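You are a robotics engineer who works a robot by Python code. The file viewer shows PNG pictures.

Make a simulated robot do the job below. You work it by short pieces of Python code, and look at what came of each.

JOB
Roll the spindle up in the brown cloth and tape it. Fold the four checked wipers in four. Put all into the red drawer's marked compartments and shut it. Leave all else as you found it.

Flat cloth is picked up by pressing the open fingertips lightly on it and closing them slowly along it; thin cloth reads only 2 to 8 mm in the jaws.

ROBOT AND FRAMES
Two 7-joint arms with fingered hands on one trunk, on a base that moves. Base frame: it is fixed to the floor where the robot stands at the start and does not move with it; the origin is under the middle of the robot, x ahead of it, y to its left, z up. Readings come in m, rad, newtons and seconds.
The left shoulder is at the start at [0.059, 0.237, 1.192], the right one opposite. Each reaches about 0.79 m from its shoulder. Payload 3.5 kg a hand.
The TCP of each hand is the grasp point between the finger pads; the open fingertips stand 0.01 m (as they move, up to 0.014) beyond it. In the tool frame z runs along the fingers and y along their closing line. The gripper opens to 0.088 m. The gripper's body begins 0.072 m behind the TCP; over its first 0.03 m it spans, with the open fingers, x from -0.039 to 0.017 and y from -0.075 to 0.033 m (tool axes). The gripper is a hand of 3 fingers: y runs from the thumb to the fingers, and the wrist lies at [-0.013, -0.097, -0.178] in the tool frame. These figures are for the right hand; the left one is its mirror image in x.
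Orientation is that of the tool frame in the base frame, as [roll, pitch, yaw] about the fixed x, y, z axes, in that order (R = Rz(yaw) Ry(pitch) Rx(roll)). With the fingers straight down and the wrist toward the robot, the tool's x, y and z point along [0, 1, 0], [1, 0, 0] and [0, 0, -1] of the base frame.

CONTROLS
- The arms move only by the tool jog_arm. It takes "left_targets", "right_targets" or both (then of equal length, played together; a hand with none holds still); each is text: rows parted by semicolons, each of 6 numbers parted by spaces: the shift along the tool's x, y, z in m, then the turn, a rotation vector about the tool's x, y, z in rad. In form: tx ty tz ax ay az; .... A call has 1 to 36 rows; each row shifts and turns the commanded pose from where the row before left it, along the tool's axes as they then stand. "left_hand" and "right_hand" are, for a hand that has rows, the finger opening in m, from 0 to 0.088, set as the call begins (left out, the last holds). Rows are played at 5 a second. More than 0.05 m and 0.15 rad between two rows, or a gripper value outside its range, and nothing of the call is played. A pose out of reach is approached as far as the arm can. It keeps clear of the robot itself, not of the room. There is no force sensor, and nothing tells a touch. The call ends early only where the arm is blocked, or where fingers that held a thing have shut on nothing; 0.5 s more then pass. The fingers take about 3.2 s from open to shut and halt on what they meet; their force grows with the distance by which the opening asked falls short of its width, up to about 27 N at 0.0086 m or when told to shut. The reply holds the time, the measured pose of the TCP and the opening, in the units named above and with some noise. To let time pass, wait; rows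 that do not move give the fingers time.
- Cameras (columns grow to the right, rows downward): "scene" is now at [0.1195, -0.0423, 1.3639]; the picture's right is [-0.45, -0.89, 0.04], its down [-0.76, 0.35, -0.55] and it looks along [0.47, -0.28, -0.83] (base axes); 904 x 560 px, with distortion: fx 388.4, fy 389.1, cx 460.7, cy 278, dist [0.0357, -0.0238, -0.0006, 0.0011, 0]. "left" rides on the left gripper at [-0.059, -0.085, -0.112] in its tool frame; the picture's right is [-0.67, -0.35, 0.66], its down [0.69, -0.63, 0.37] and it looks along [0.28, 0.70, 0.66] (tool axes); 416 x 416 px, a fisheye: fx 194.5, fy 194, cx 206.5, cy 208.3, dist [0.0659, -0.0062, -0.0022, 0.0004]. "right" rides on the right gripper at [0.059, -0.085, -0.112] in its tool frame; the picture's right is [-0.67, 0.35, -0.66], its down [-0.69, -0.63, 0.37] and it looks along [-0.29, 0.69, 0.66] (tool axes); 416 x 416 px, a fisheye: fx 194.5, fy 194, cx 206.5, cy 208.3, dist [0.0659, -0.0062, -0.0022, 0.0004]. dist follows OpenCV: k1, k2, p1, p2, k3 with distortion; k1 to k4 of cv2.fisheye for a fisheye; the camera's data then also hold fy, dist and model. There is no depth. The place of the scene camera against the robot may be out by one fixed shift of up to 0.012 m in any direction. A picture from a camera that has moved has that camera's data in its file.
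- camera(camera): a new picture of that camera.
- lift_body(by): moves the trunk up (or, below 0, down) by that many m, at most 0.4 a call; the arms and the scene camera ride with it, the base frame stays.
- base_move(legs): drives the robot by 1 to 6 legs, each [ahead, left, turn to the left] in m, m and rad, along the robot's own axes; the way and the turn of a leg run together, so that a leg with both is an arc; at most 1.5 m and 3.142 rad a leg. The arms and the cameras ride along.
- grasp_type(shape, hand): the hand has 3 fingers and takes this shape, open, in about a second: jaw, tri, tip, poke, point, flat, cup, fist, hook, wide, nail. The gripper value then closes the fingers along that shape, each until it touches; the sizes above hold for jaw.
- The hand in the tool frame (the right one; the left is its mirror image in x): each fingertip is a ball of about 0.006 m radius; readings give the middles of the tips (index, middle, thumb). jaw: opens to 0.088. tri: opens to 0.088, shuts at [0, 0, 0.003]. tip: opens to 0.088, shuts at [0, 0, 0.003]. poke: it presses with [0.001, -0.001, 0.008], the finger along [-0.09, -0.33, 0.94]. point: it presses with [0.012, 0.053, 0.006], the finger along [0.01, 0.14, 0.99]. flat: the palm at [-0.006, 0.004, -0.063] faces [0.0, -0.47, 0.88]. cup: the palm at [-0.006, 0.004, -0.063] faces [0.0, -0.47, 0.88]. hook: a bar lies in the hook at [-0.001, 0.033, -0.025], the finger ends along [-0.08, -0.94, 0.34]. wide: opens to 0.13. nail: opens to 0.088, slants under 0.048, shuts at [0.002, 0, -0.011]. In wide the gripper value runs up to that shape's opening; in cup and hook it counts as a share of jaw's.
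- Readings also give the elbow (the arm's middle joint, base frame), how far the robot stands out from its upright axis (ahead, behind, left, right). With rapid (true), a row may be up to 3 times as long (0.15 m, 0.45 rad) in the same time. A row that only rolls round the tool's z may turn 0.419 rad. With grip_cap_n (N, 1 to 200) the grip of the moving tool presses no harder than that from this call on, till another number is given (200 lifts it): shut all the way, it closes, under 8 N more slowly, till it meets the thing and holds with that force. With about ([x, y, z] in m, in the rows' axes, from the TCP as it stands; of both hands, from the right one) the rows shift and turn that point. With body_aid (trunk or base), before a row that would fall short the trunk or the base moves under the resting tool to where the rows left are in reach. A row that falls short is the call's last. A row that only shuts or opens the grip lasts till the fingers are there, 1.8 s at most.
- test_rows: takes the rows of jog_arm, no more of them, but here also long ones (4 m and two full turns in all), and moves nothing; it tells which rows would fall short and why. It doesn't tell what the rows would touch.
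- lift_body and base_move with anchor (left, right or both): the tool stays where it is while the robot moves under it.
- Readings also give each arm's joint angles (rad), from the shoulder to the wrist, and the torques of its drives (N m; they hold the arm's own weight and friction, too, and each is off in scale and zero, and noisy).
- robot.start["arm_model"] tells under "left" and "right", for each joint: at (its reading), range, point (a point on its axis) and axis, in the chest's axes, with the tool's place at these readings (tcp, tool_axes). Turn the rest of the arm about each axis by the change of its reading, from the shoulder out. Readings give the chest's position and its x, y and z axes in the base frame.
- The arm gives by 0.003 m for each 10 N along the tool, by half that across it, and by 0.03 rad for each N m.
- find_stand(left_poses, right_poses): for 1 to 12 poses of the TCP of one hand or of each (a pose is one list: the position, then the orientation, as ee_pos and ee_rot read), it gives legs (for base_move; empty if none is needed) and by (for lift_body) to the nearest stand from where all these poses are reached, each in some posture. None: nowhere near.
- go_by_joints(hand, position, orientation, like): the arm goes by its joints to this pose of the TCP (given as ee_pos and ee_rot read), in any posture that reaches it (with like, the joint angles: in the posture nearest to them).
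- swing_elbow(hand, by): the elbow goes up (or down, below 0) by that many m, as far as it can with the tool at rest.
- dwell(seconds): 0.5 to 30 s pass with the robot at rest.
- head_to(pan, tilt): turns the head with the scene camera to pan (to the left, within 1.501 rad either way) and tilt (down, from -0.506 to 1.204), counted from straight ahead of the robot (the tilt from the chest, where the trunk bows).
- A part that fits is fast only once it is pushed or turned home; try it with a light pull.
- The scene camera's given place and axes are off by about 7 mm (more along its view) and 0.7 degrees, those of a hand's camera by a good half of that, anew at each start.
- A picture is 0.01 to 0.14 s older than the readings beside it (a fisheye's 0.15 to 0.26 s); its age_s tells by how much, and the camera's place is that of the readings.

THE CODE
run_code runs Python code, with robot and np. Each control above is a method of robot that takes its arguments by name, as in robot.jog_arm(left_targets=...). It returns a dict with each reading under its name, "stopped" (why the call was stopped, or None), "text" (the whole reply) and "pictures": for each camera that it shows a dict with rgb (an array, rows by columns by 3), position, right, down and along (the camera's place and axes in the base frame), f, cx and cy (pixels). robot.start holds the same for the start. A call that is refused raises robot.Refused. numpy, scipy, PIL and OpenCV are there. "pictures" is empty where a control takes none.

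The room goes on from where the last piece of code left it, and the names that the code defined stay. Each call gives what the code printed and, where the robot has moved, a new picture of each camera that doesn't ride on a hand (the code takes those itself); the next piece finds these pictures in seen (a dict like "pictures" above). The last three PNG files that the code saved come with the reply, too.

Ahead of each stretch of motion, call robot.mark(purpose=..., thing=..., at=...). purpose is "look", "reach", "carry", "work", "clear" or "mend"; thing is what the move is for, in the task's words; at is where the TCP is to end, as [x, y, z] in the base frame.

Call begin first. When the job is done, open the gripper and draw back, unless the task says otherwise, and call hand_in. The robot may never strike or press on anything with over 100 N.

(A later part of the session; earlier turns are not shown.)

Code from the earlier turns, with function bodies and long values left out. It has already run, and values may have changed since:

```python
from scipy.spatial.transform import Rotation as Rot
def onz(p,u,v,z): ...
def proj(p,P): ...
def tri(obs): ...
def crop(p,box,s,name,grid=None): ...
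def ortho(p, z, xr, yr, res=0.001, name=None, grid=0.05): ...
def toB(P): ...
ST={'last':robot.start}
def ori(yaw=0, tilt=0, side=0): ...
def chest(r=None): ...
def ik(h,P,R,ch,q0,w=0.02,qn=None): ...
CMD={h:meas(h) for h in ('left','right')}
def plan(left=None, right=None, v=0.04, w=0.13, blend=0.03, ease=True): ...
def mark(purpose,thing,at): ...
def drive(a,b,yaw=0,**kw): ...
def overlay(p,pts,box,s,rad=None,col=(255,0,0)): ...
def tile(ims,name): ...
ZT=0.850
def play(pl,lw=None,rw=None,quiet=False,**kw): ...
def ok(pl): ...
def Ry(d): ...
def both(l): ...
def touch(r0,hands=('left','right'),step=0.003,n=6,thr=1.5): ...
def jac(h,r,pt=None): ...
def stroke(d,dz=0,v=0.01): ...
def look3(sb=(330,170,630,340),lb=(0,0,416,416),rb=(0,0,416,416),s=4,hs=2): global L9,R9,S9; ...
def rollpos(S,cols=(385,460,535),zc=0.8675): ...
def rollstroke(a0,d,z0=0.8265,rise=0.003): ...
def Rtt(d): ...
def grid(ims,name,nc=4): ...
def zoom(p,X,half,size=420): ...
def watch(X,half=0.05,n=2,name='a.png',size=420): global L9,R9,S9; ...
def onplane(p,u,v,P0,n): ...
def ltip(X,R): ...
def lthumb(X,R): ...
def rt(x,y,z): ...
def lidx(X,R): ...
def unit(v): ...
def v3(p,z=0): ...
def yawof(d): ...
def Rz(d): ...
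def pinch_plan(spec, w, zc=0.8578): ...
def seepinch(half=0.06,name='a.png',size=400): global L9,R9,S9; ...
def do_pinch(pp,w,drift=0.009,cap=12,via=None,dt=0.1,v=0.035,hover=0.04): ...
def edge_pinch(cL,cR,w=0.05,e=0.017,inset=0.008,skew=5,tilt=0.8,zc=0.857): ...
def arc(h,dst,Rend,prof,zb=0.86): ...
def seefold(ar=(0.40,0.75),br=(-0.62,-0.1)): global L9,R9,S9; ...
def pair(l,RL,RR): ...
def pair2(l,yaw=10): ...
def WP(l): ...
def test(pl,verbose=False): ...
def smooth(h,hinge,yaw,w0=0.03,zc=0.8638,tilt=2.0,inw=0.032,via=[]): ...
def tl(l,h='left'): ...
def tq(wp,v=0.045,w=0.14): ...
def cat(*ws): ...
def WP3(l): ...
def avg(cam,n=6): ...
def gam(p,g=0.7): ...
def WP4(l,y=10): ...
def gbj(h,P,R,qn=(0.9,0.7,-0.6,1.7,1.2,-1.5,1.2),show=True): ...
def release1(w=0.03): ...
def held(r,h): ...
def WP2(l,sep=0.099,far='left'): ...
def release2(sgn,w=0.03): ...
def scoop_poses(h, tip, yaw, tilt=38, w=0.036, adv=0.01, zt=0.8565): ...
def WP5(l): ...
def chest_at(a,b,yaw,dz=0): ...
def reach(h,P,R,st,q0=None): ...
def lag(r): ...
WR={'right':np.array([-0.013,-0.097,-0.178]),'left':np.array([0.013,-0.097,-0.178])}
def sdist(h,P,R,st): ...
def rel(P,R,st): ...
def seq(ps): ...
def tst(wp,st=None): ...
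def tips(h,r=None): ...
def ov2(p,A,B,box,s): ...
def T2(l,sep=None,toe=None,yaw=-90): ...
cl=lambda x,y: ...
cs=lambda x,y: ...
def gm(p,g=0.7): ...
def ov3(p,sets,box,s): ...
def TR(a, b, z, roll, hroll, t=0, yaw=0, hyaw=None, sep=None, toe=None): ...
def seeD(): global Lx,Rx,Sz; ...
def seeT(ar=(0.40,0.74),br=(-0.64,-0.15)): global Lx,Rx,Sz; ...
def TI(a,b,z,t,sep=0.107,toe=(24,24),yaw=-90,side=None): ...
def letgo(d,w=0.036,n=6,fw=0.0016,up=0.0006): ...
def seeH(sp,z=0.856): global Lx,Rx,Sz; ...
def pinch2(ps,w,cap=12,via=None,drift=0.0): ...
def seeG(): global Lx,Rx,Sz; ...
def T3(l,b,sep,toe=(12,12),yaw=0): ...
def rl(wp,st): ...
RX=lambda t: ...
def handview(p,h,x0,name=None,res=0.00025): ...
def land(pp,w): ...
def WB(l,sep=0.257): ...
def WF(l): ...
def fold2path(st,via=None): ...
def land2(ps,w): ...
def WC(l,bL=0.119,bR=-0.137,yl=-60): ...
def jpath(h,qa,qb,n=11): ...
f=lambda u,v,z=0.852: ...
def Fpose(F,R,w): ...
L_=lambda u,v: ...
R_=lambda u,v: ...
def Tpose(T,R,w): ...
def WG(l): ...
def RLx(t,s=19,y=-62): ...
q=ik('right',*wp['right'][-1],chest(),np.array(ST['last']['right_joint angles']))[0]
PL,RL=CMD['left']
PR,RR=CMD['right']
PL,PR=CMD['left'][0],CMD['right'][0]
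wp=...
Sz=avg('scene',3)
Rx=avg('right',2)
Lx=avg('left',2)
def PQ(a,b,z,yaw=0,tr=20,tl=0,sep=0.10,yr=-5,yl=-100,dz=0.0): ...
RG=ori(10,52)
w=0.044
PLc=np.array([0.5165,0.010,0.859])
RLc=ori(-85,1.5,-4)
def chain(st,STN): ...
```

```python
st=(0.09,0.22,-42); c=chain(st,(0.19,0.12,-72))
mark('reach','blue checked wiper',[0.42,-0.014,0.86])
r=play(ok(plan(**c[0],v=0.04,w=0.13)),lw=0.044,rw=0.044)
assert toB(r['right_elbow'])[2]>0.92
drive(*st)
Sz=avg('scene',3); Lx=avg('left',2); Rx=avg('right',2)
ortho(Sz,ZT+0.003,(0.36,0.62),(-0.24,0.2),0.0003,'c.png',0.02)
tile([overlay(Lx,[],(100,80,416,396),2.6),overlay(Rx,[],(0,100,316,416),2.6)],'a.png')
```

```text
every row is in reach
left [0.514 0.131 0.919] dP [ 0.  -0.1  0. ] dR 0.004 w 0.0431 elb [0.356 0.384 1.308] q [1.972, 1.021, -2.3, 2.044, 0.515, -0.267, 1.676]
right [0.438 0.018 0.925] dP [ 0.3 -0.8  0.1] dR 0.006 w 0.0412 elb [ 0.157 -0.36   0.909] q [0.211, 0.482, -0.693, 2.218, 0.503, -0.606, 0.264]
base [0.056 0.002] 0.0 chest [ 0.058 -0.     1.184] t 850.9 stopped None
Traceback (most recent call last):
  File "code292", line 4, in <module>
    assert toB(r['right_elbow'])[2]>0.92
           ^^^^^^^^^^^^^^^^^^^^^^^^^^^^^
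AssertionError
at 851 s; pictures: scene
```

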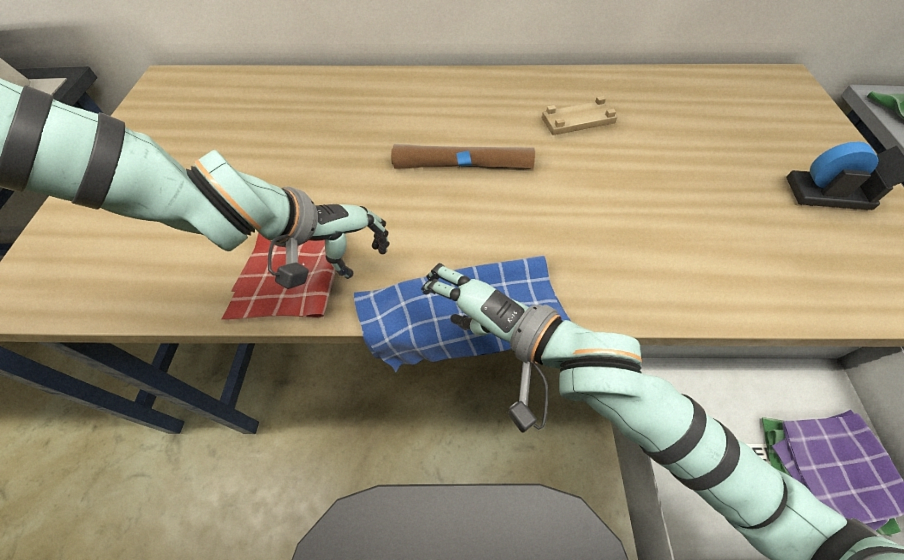

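```python
drive(*st)
Sz=avg('scene',3); Lx=avg('left',2); Rx=avg('right',2)
ortho(Sz,ZT+0.003,(0.36,0.62),(-0.24,0.2),0.0003,'c.png',0.02)
tile([overlay(Lx,[],(100,80,416,396),2.6),overlay(Rx,[],(0,100,316,416),2.6)],'a.png')
```

```text
left [0.517 0.008 0.918] dP [0. 0. 0.] dR 0.000 w 0.0431 elb [0.569 0.301 1.308] q [1.97, 1.023, -2.3, 2.044, 0.513, -0.271, 1.676]
right [ 0.385 -0.025  0.925] dP [0. 0. 0.] dR 0.000 w 0.0412 elb [-0.078 -0.119  0.909] q [0.211, 0.483, -0.693, 2.217, 0.504, -0.604, 0.264]
base [0.087 0.219] -42.2 chest [0.09  0.215 1.184] t 853.7 stopped None
at 854 s; pictures: scene, c.png, a.png
```

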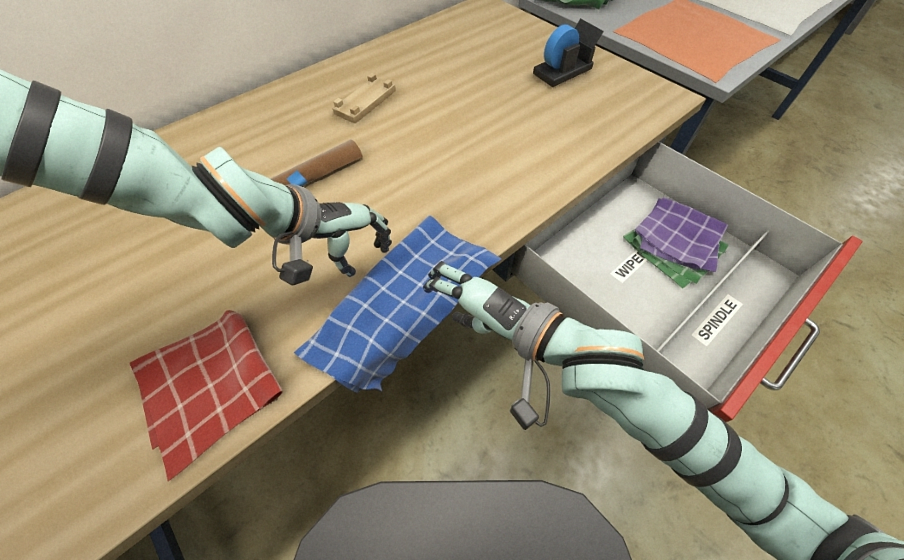

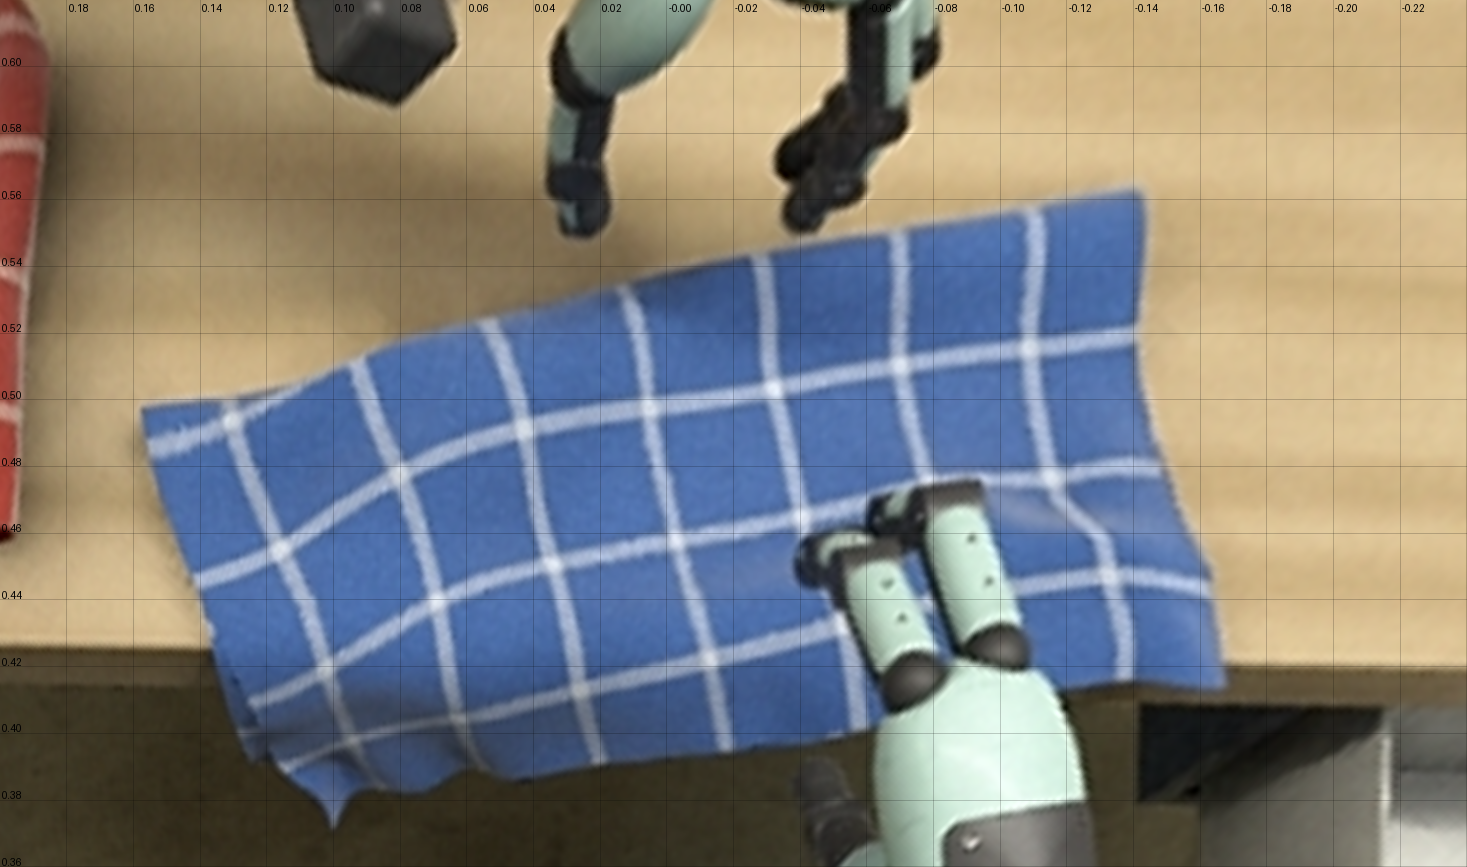

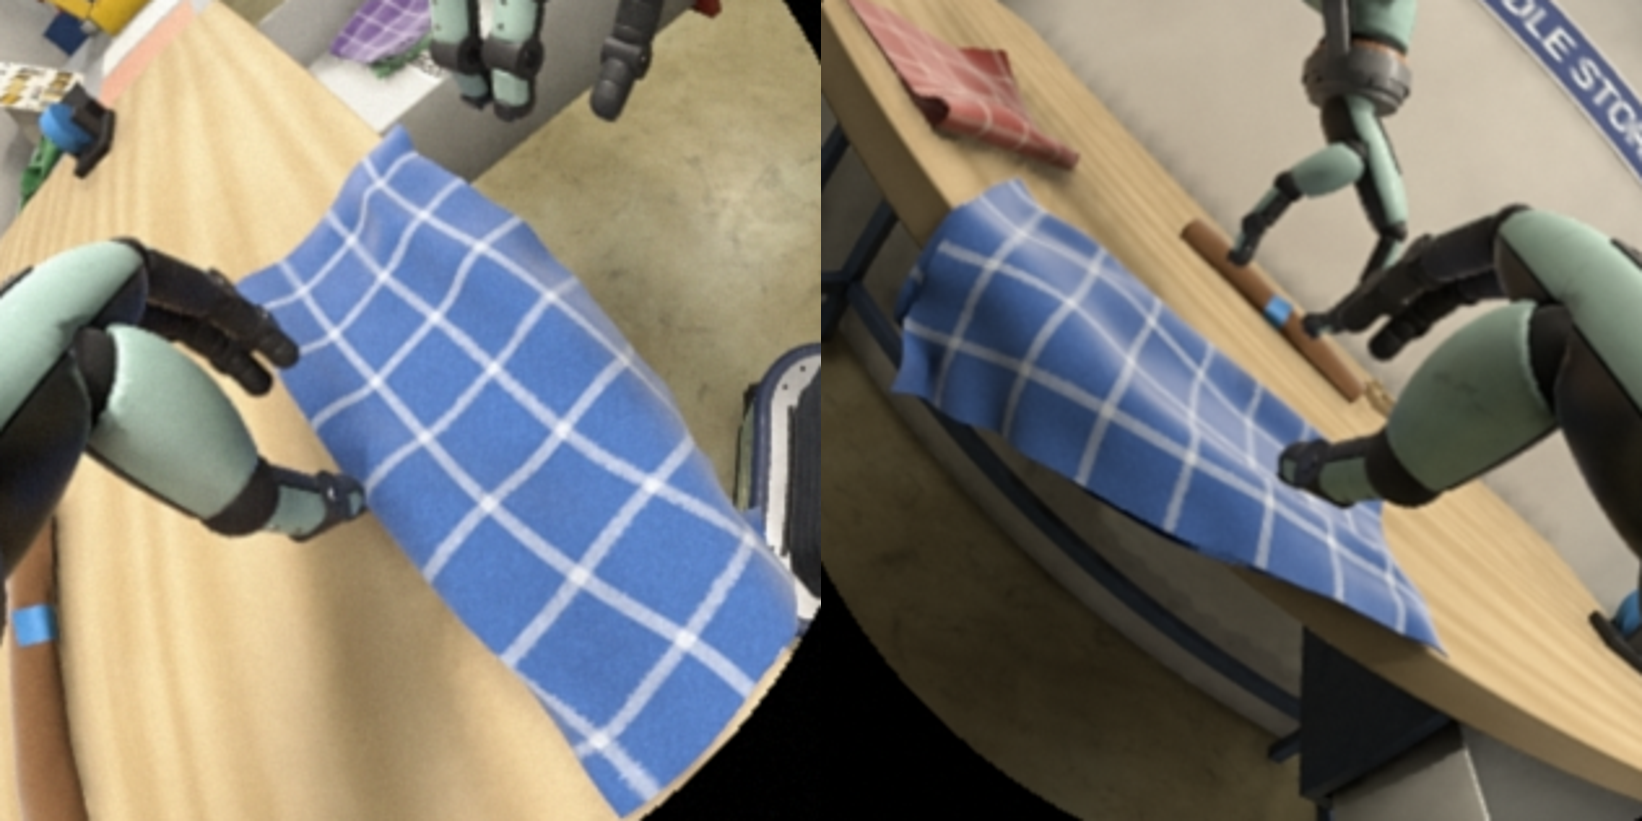

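```python
uv=proj(Sz,[0.395,-0.018,0.853])[0]
print(tri([(Sz,*uv),(Rx,(1168-822)/2.6,100+529/2.6)]))
RG=ori(10,52); w=0.042
wp=dict(right=[Tpose([0.362,-0.024,0.85],ori(10,48),w),Tpose([0.372,-0.022,0.815],RG,w),Tpose([0.413,-0.0145,0.817],RG,w),Tpose([0.413,-0.0145,0.845],RG,w)],left=[(PLc+[0,0,0.05],RLc)]+[(PLc+[0,0,0.04],RLc)]*3)
print(tq(wp))
r0=play(ok(plan(**wp,v=[0.022,0.016,0.012,0.008],blend=0.006)))
print(np.round(tips('right'),4))
Lx=avg('left',2); Rx=avg('right',2)
tp=land2({'left':(PLc,RLc)},0.044)
tile([ov2(gm(Lx,.85),[],tp,(170,90,400,320),3.7),overlay(gm(Rx,.7),[],(80,150,260,330),4.7)],'b.png')
```

```text
(array([ 0.404, -0.024,  0.831]), [0.0001, 0.0001])
(5, 'OK')
every row is in reach
left [0.516 0.01  0.899] dP [-0.   0.1  0. ] dR 0.004 w 0.0431 elb [0.576 0.302 1.288] q [1.883, 1.025, -2.253, 2.028, 0.48, -0.302, 1.676]
right [ 0.427 -0.012  0.869] dP [-0.6 -0.1 -0. ] dR 0.008 w 0.0412 elb [-0.053 -0.101  0.899] q [0.237, 0.384, -0.792, 1.883, 0.36, -0.159, 0.079]
base [0.087 0.219] -42.2 chest [0.09  0.215 1.184] t 856.6 stopped None
[[ 0.447 -0.003  0.888]
 [ 0.448 -0.017  0.889]
 [ 0.413 -0.015  0.844]]
at 857 s; pictures: scene, b.png
```

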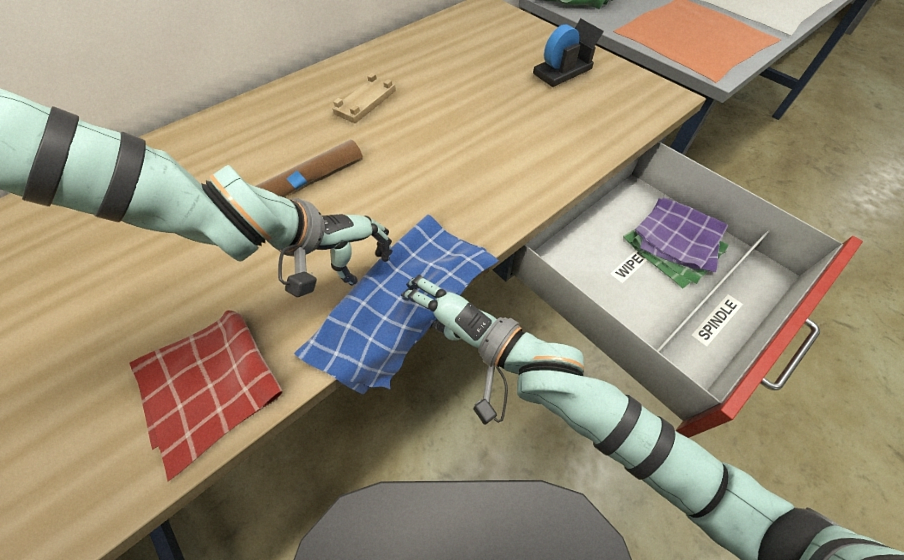

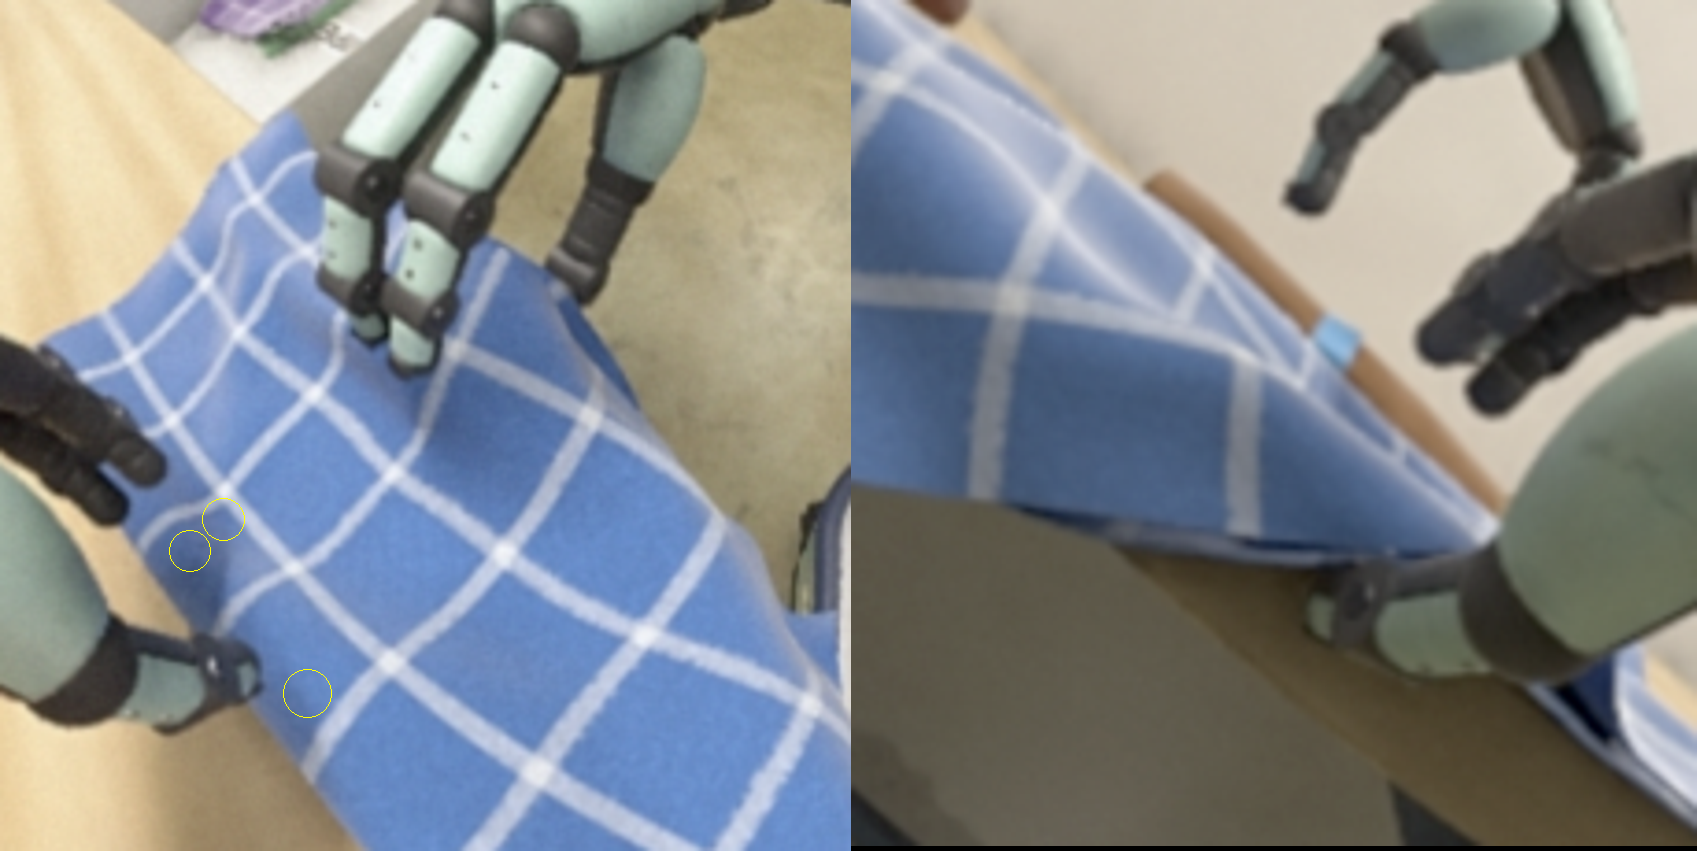

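```python
P0=CMD['right'][0]; P1=np.array([0.4225,-0.0175,0.862])
r=play({'right':[(P0+(P1-P0)*min(1,max(0,(i-2)/6)),RG) for i in range(1,11)]},rw=0.0,quiet=True); print(r['right_fingertips'],np.round(tips('right'),4))
Lx=avg('left',2)
f=lambda u,v,z=0.856: onz(Lx,170+u/3.7,90+v/3.7,z).round(4)
PLc=np.array([0.5165,0.009,0.859]); RLc=ori(-83,1.5,-3)
tp=land2({'left':(PLc,RLc)},0.044)
Rx=avg('right',2)
tile([ov2(gm(Lx,.85),[PLc-[0,0,0.003]],tp,(170,90,400,320),3.7),overlay(gm(Rx,.7),[],(80,150,260,330),4.7)],'b.png')
```

```text
[[0.0062, 0.0053, 0.0044], [-0.0085, 0.0062, 0.0051], [-0.0008, -0.0058, 0.004]] [[ 0.428 -0.011  0.864]
 [ 0.432 -0.025  0.864]
 [ 0.422 -0.019  0.856]]
at 861 s; pictures: scene, b.png
```

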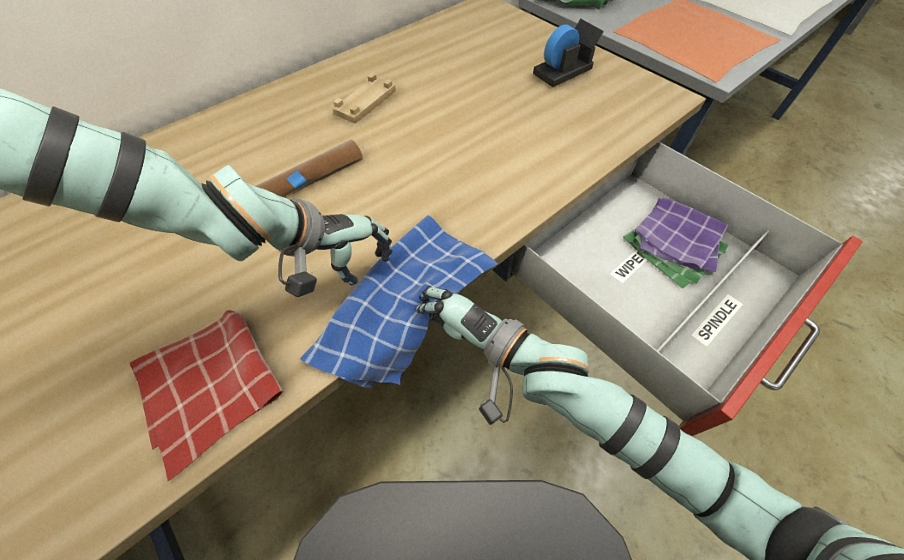

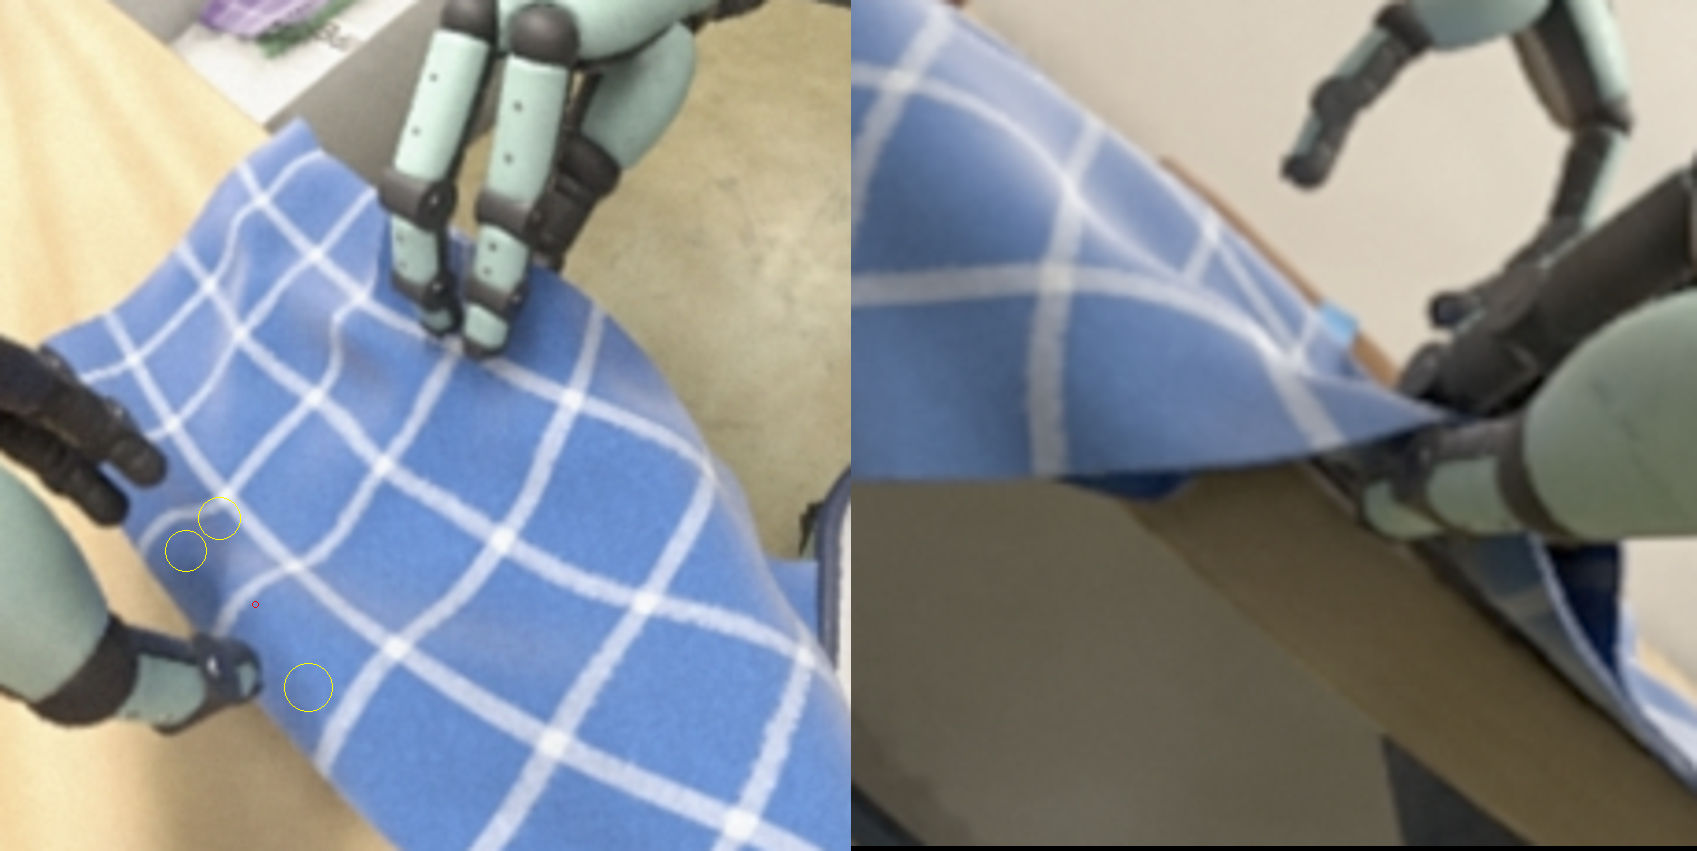

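```python
ps={'left':(np.array([0.5135,0.0075,0.859]),RLc)}
mark('reach','blue checked wiper',ps['left'][0])
r=pinch2(ps,0.044)
mark('work','blue checked wiper',[0.47,-0.005,0.91])
wp=dict(left=[([0.520,0.008,0.905],ori(-85,0,-6))],right=[([0.430,-0.017,0.908],ori(10,42))])
r=play(ok(plan(**wp,v=0.014))); print([round(held(r,h),4) for h in ('left','right')])
Lx=avg('left',2); Rx=avg('right',2); Sz=avg('scene',2)
tile([overlay(gm(Lx,.85),[],(130,80,416,380),3),overlay(gm(Rx,.7),[],(0,100,286,400),3)],'b.png')
crop(Sz,(280,190,520,420),4,'a.png',20)
```

```text
every row is in reach
left cmd 0.8590 meas 0.8609 F [-0.1  0.8  7.9] dt [-1.58 -1.75 -2.45 -0.33  0.26 -0.02 -0.11] [0.003 0.002 0.002]
left cmd 0.8590 meas 0.8618 F [-1.5 -0.4  6. ] dt [-1.4  -0.67 -2.39 -0.7   0.18 -0.3  -0.14] [0.003 0.003 0.003]
left [[-0.002, 0.0007, 0.0026], [0.0092, 0.0004, 0.0026], [0.0, -0.0131, 0.0028]]
every row is in reach
left [0.52  0.008 0.905] dP [ 0.4  0.4 -0.3] dR 0.006 w 0.0 elb [0.572 0.296 1.299] q [1.937, 1.002, -2.306, 1.993, 0.541, -0.209, 1.625]
right [ 0.43  -0.017  0.908] dP [-0.  -0.4 -0.1] dR 0.004 w 0.0 elb [-0.031 -0.114  0.904] q [0.316, 0.368, -0.728, 2.054, 0.494, -0.635, 0.262]
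base [0.087 0.219] -42.2 chest [0.09  0.214 1.184] t 869.0 stopped None
[np.float64(0.0142), np.float64(0.0116)]
at 869 s; pictures: scene, b.png, a.png
```

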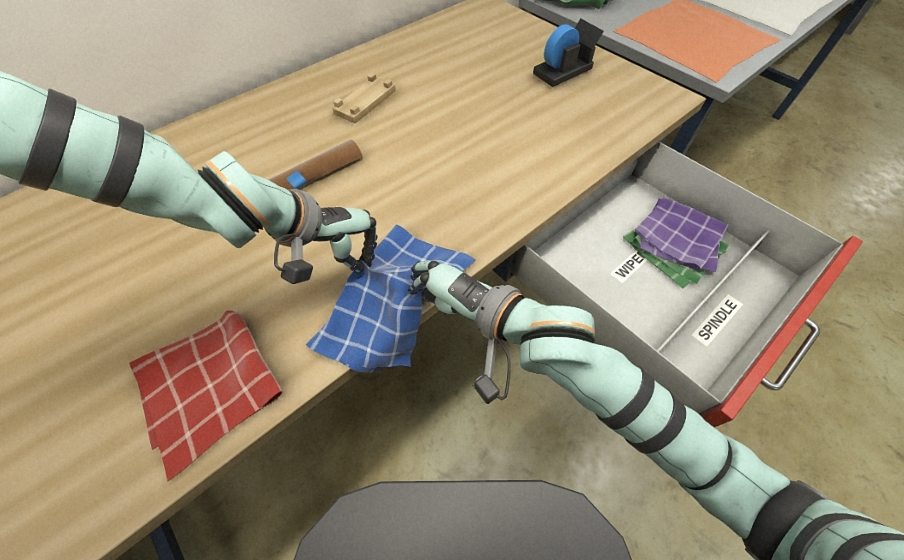

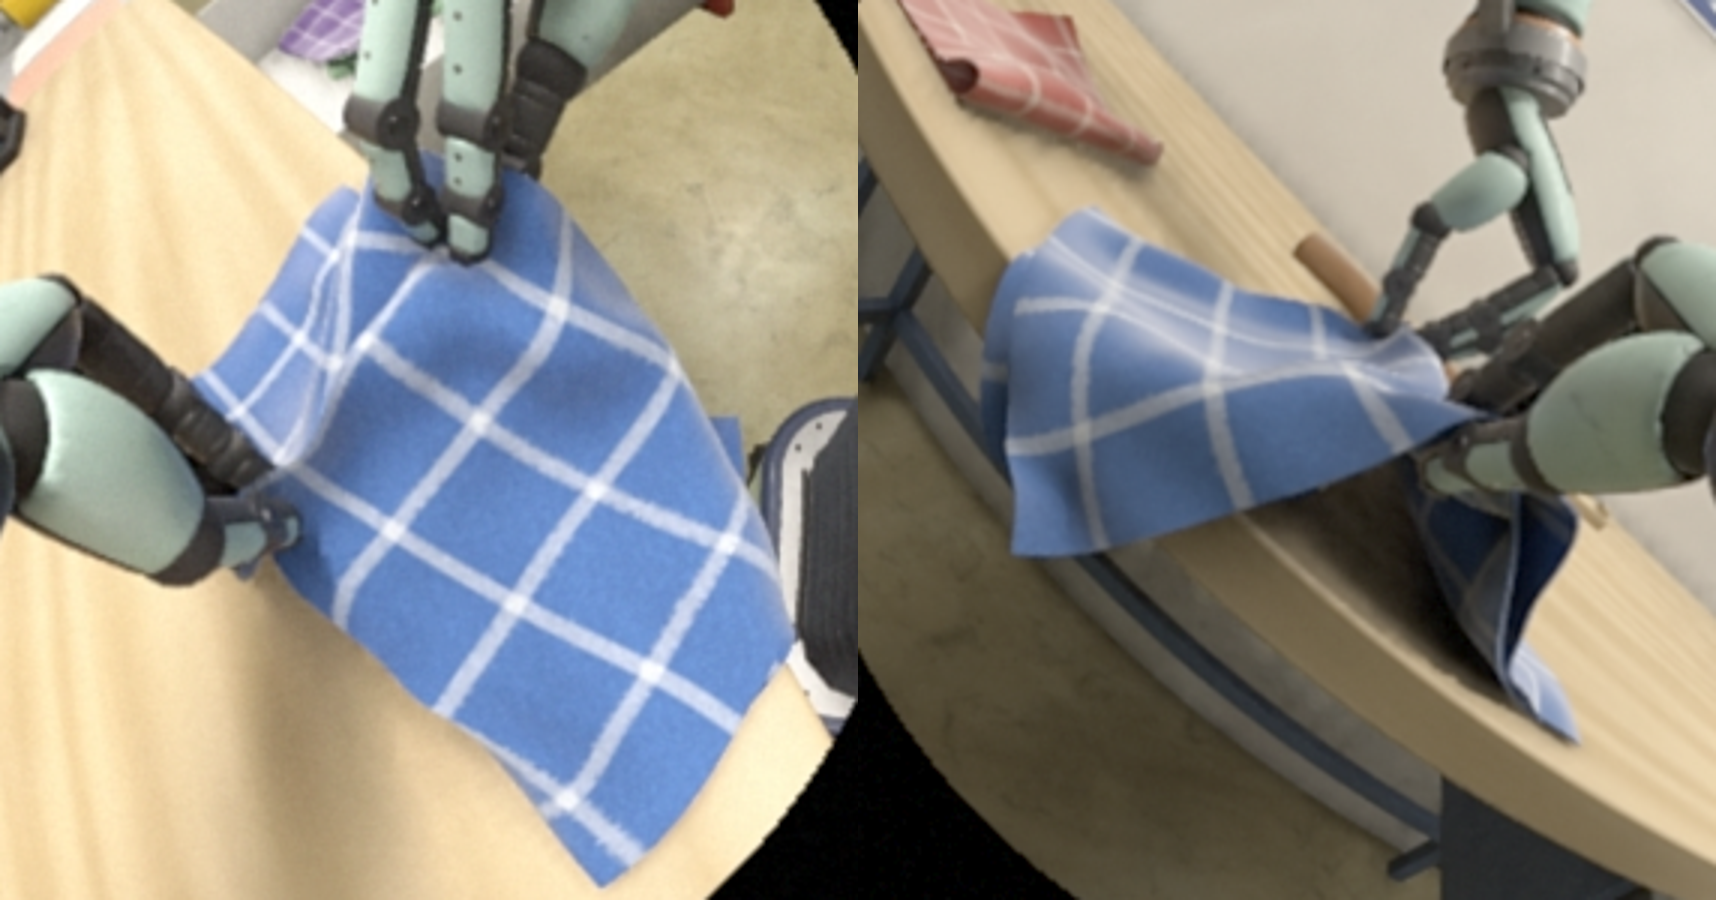

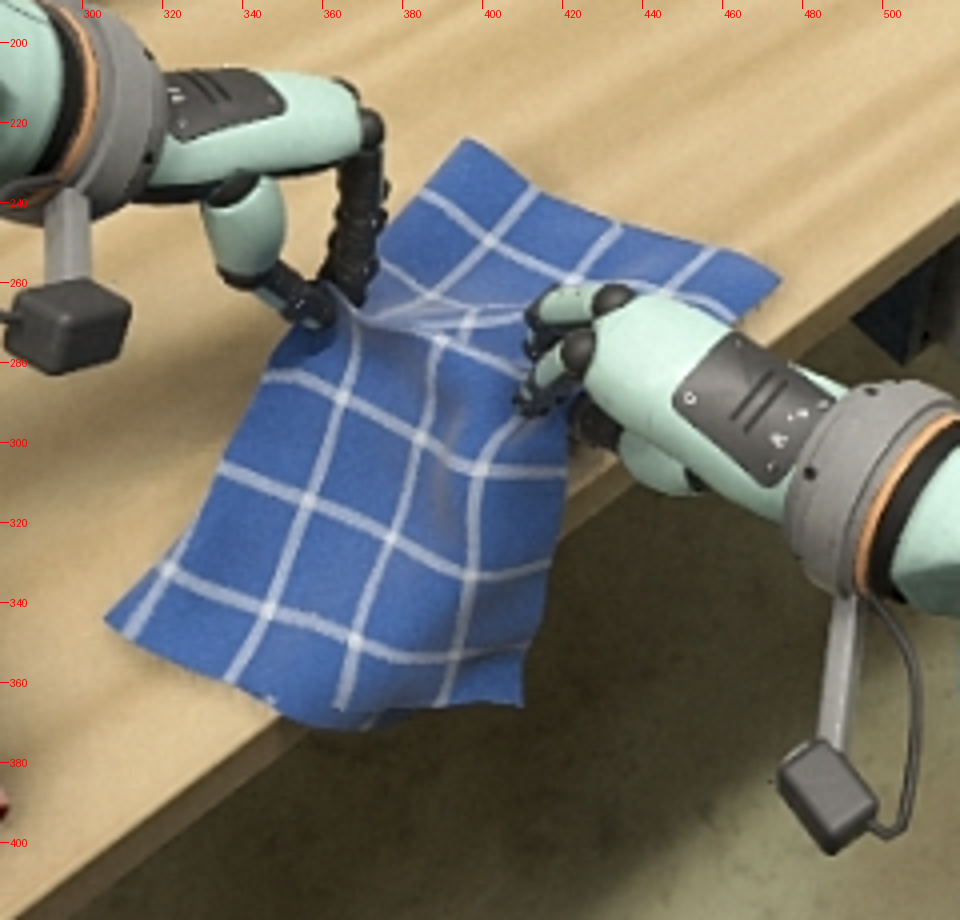

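```python
mark('work','blue checked wiper',[0.47,-0.005,1.015])
wp=dict(left=[([0.520,0.006,0.97],ori(-87,0,-7)),([0.512,-0.005,1.015],ori(-90,0,-8))],right=[([0.428,-0.017,0.972],ori(8,42)),([0.418,-0.022,1.016],ori(6,42))])
r=play(ok(plan(**wp,v=0.022,blend=0.02))); print([round(held(r,h),4) for h in ('left','right')])
Lx=avg('left',3); Rx=avg('right',3); Sz=avg('scene',3)
tile([overlay(gm(Lx,.85),[],(130,80,416,380),3),overlay(gm(Rx,.7),[],(0,100,286,400),3)],'b.png')
crop(Sz,(260,130,500,360),4,'a.png',20)
```

```text
every row is in reach
left [ 0.512 -0.006  1.015] dP [ 0.5 -0.6 -0.1] dR 0.005 w 0.0 elb [0.512 0.287 1.401] q [2.389, 0.925, -2.569, 1.991, 0.3, 0.175, 1.895]
right [ 0.418 -0.023  1.016] dP [-0.3 -0.7 -0.1] dR 0.003 w 0.0 elb [ 0.01  -0.114  0.907] q [0.408, 0.283, -0.599, 2.321, 0.595, -1.133, 0.513]
base [0.087 0.219] -42.2 chest [0.09  0.214 1.183] t 870.9 stopped None
[np.float64(0.0142), np.float64(0.0116)]
at 873 s; pictures: scene, b.png, a.png
```

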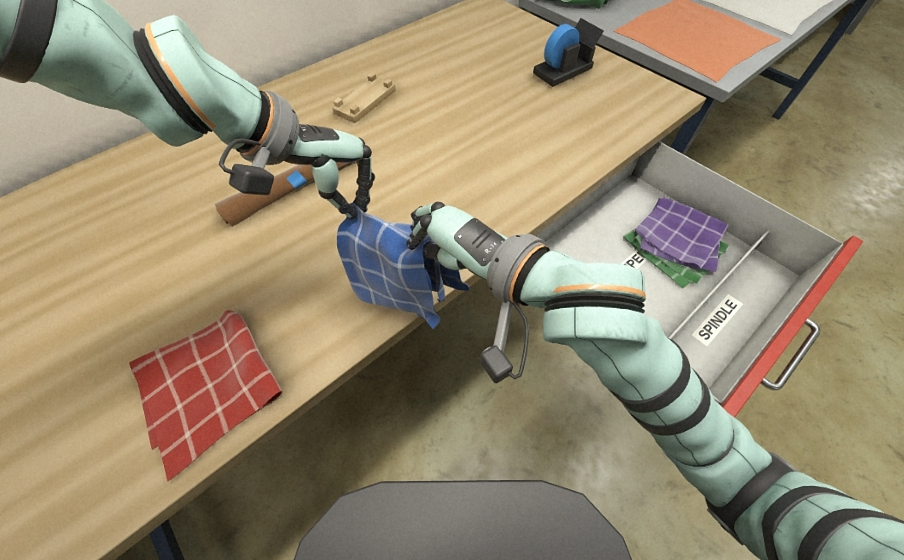

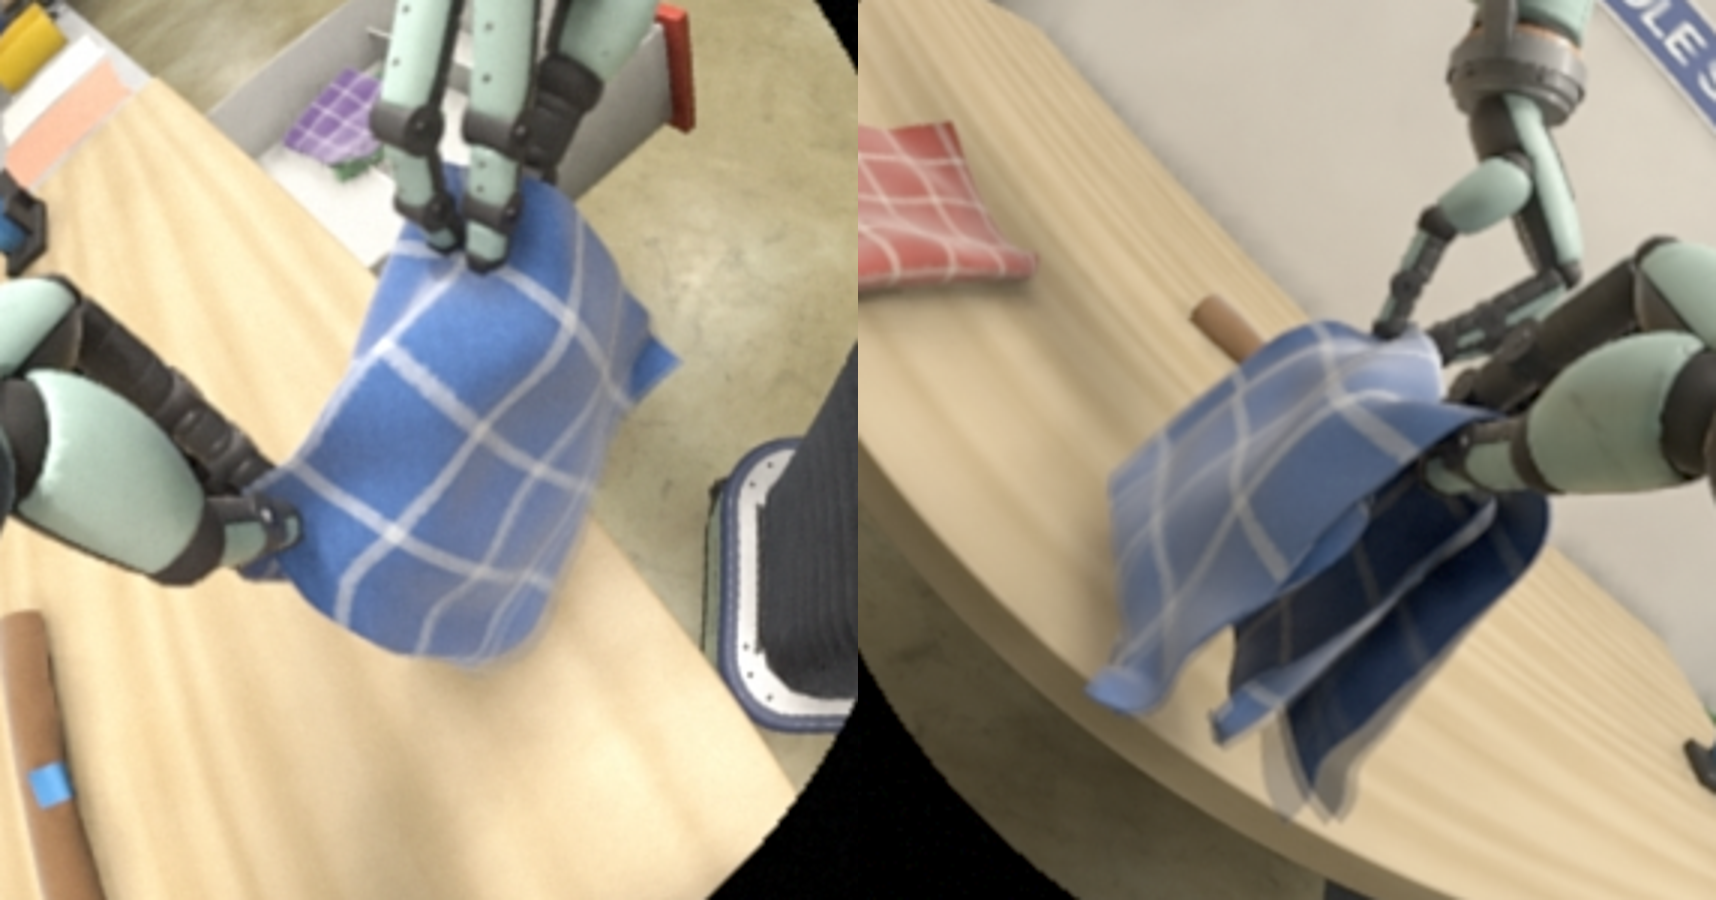

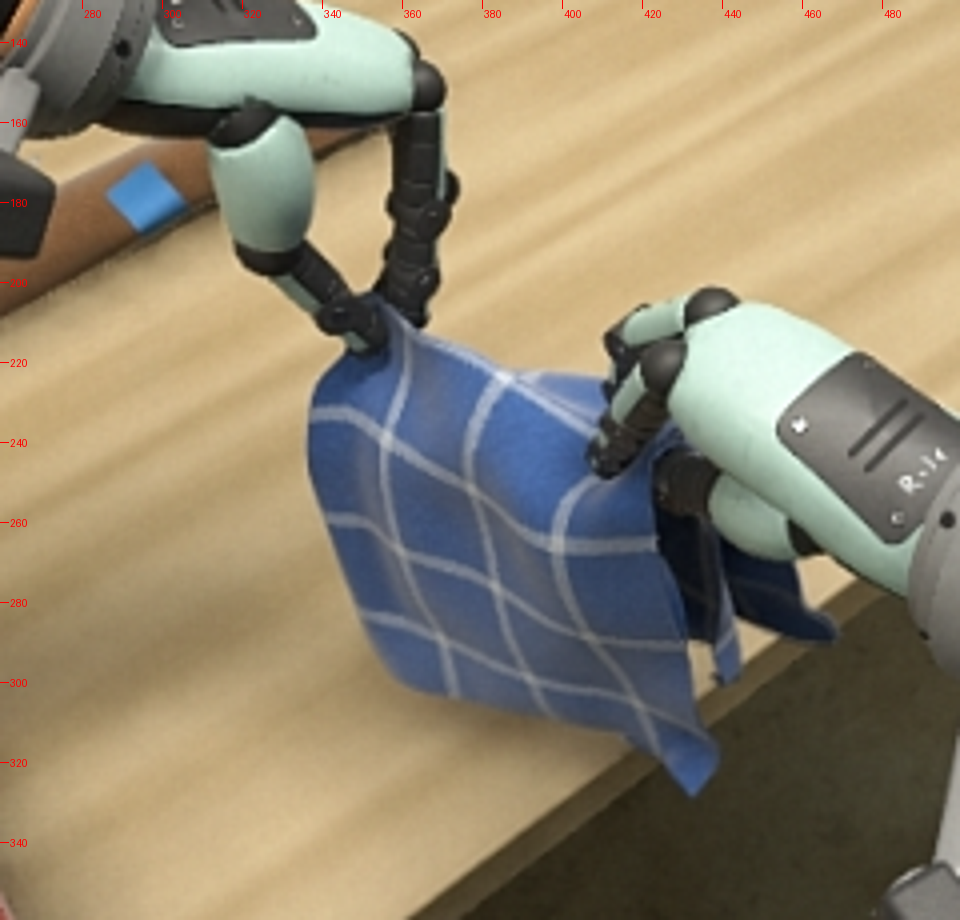

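```python
def PQ(a,b,z,tr=20,tl=0,sep=0.096,yr=-8,yl=-93,sl=-3):
    return {'left':(np.array([a+sep/2,b,z]),ori(yl,tl,sl)),'right':(np.array([a-sep/2,b,z+0.001]),ori(yr,tr))}
AC=0.278
lay=seq([PQ(AC+0.01,-0.19,1.005,30),PQ(AC,-0.185,0.90,22),PQ(AC,-0.21,0.875,20),PQ(AC,-0.255,0.858,17),PQ(AC,-0.305,0.80,12,2),PQ(AC,-0.355,0.748,8,4),PQ(AC,-0.40,0.729,6,5),PQ(AC,-0.428,0.722,6,6)])
for STN in [(0.19,0.13,-72),(0.19,0.15,-70),(0.17,0.14,-66),(0.195,0.16,-76),(0.17,0.12,-62)]:
    rr=rl(lay,STN); print(STN,rr['left'][0][0].round(3),rr['right'][0][0].round(3),tq(rr),[round(float(sdist(h,*lay[h][i],STN)),3) for h in lay for i in (0,-1)])
for i in (4,5,7):
    P,R=lay['right'][i]; print((P+R@WR['right']).round(3),(P+R@[0.059,-0.085,-0.112]).round(3),(P+R@[0,-0.075,-0.072]).round(3))
```

```text
(0.19, 0.13, -72) [0.373 0.014 1.005] [ 0.29  -0.034  1.006] (14, 'right hand would fall short: row 4 (row 4: joint 4 at its end (1 is at the shoulder); short by 0.033 m and 0.0') [0.25, 0.555, 0.235, 0.555]
(0.19, 0.15, -70) [ 0.375 -0.014  1.005] [ 0.29  -0.059  1.006] (14, 'OK') [0.277, 0.579, 0.244, 0.564]
(0.17, 0.14, -66) [ 0.372 -0.016  1.005] [ 0.284 -0.055  1.006] (14, 'right hand would fall short: row 3, 4 (row 3: joint 4 at its end (1 is at the shoulder); short by 0.018 m and ') [0.279, 0.582, 0.228, 0.547]
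(0.195, 0.16, -76) [0.399 0.006 1.005] [ 0.319 -0.047  1.006] (14, 'OK') [0.263, 0.567, 0.275, 0.593]
(0.17, 0.12, -62) [ 0.348 -0.017  1.005] [ 0.258 -0.049  1.006] (14, 'right hand would fall short: row 3, 4 (row 3: joint 4 at its end (1 is at the shoulder); short by 0.036 m and ') [0.275, 0.579, 0.196, 0.518]
[ 0.098 -0.3    0.955] [ 0.133 -0.232  0.893] [ 0.143 -0.293  0.856]
[ 0.109 -0.351  0.912] [ 0.139 -0.283  0.848] [ 0.147 -0.343  0.81 ]
[ 0.114 -0.425  0.89 ] [ 0.143 -0.356  0.826] [ 0.149 -0.417  0.787]
at 873 s; pictures: scene
```

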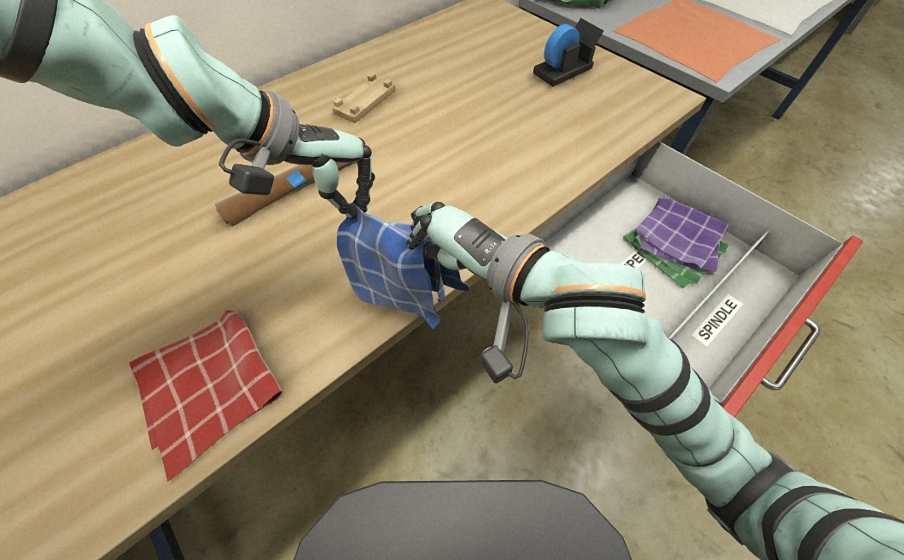

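```python
STN=(0.195,0.153,-74)
rr=rl(lay,STN); print(tq(rr))
mark('carry','blue checked wiper',[0.278,-0.428,0.722])
r=play(ok(plan(**{h:rr[h][:1] for h in rr},v=0.03)),quiet=True)
drive(*STN)
rest={h:lay[h][1:] for h in lay}; print(tq(rest))
r=play(ok(plan(**{h:lay[h][1:4] for h in lay},v=[0.028,0.02,0.02],blend=0.015))); print([round(held(r,h),4) for h in ('left','right')])
Lx=avg('left',2); Rx=avg('right',2); Sz=avg('scene',2)
tile([overlay(gm(Lx,.85),[],(130,80,416,380),3),overlay(gm(Rx,.7),[],(0,100,286,400),3)],'b.png')
```

```text
(14, 'OK')
every row is in reach
left [ 0.34  -0.19   1.004] dP [0. 0. 0.] dR 0.000 w 0.0 elb [ 0.519 -0.039  1.421] q [2.459, 0.684, -2.264, 2.412, 0.969, -0.824, 2.532]
right [ 0.243 -0.19   1.005] dP [0. 0. 0.] dR 0.000 w 0.0 elb [-0.181 -0.125  0.982] q [0.401, 0.808, -0.433, 2.498, 1.304, -1.079, 0.33]
base [0.195 0.152] -73.4 chest [0.197 0.147 1.183] t 877.8 stopped None
(11, 'OK')
every row is in reach
left [ 0.325 -0.254  0.858] dP [-1.1  0.9 -0.5] dR 0.002 w 0.0 elb [ 0.541 -0.121  1.25 ] q [1.847, 0.522, -2.124, 2.002, 0.798, -1.011, 2.426]
right [ 0.23  -0.255  0.86 ] dP [-0.3  0.4  0.6] dR 0.004 w 0.0 elb [-0.173 -0.119  0.973] q [0.394, 0.778, -0.616, 2.072, 1.326, -0.967, -0.065]
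base [0.195 0.152] -73.4 chest [0.196 0.148 1.184] t 880.7 stopped None
[np.float64(0.0142), np.float64(0.0116)]
at 881 s; pictures: scene, b.png
```

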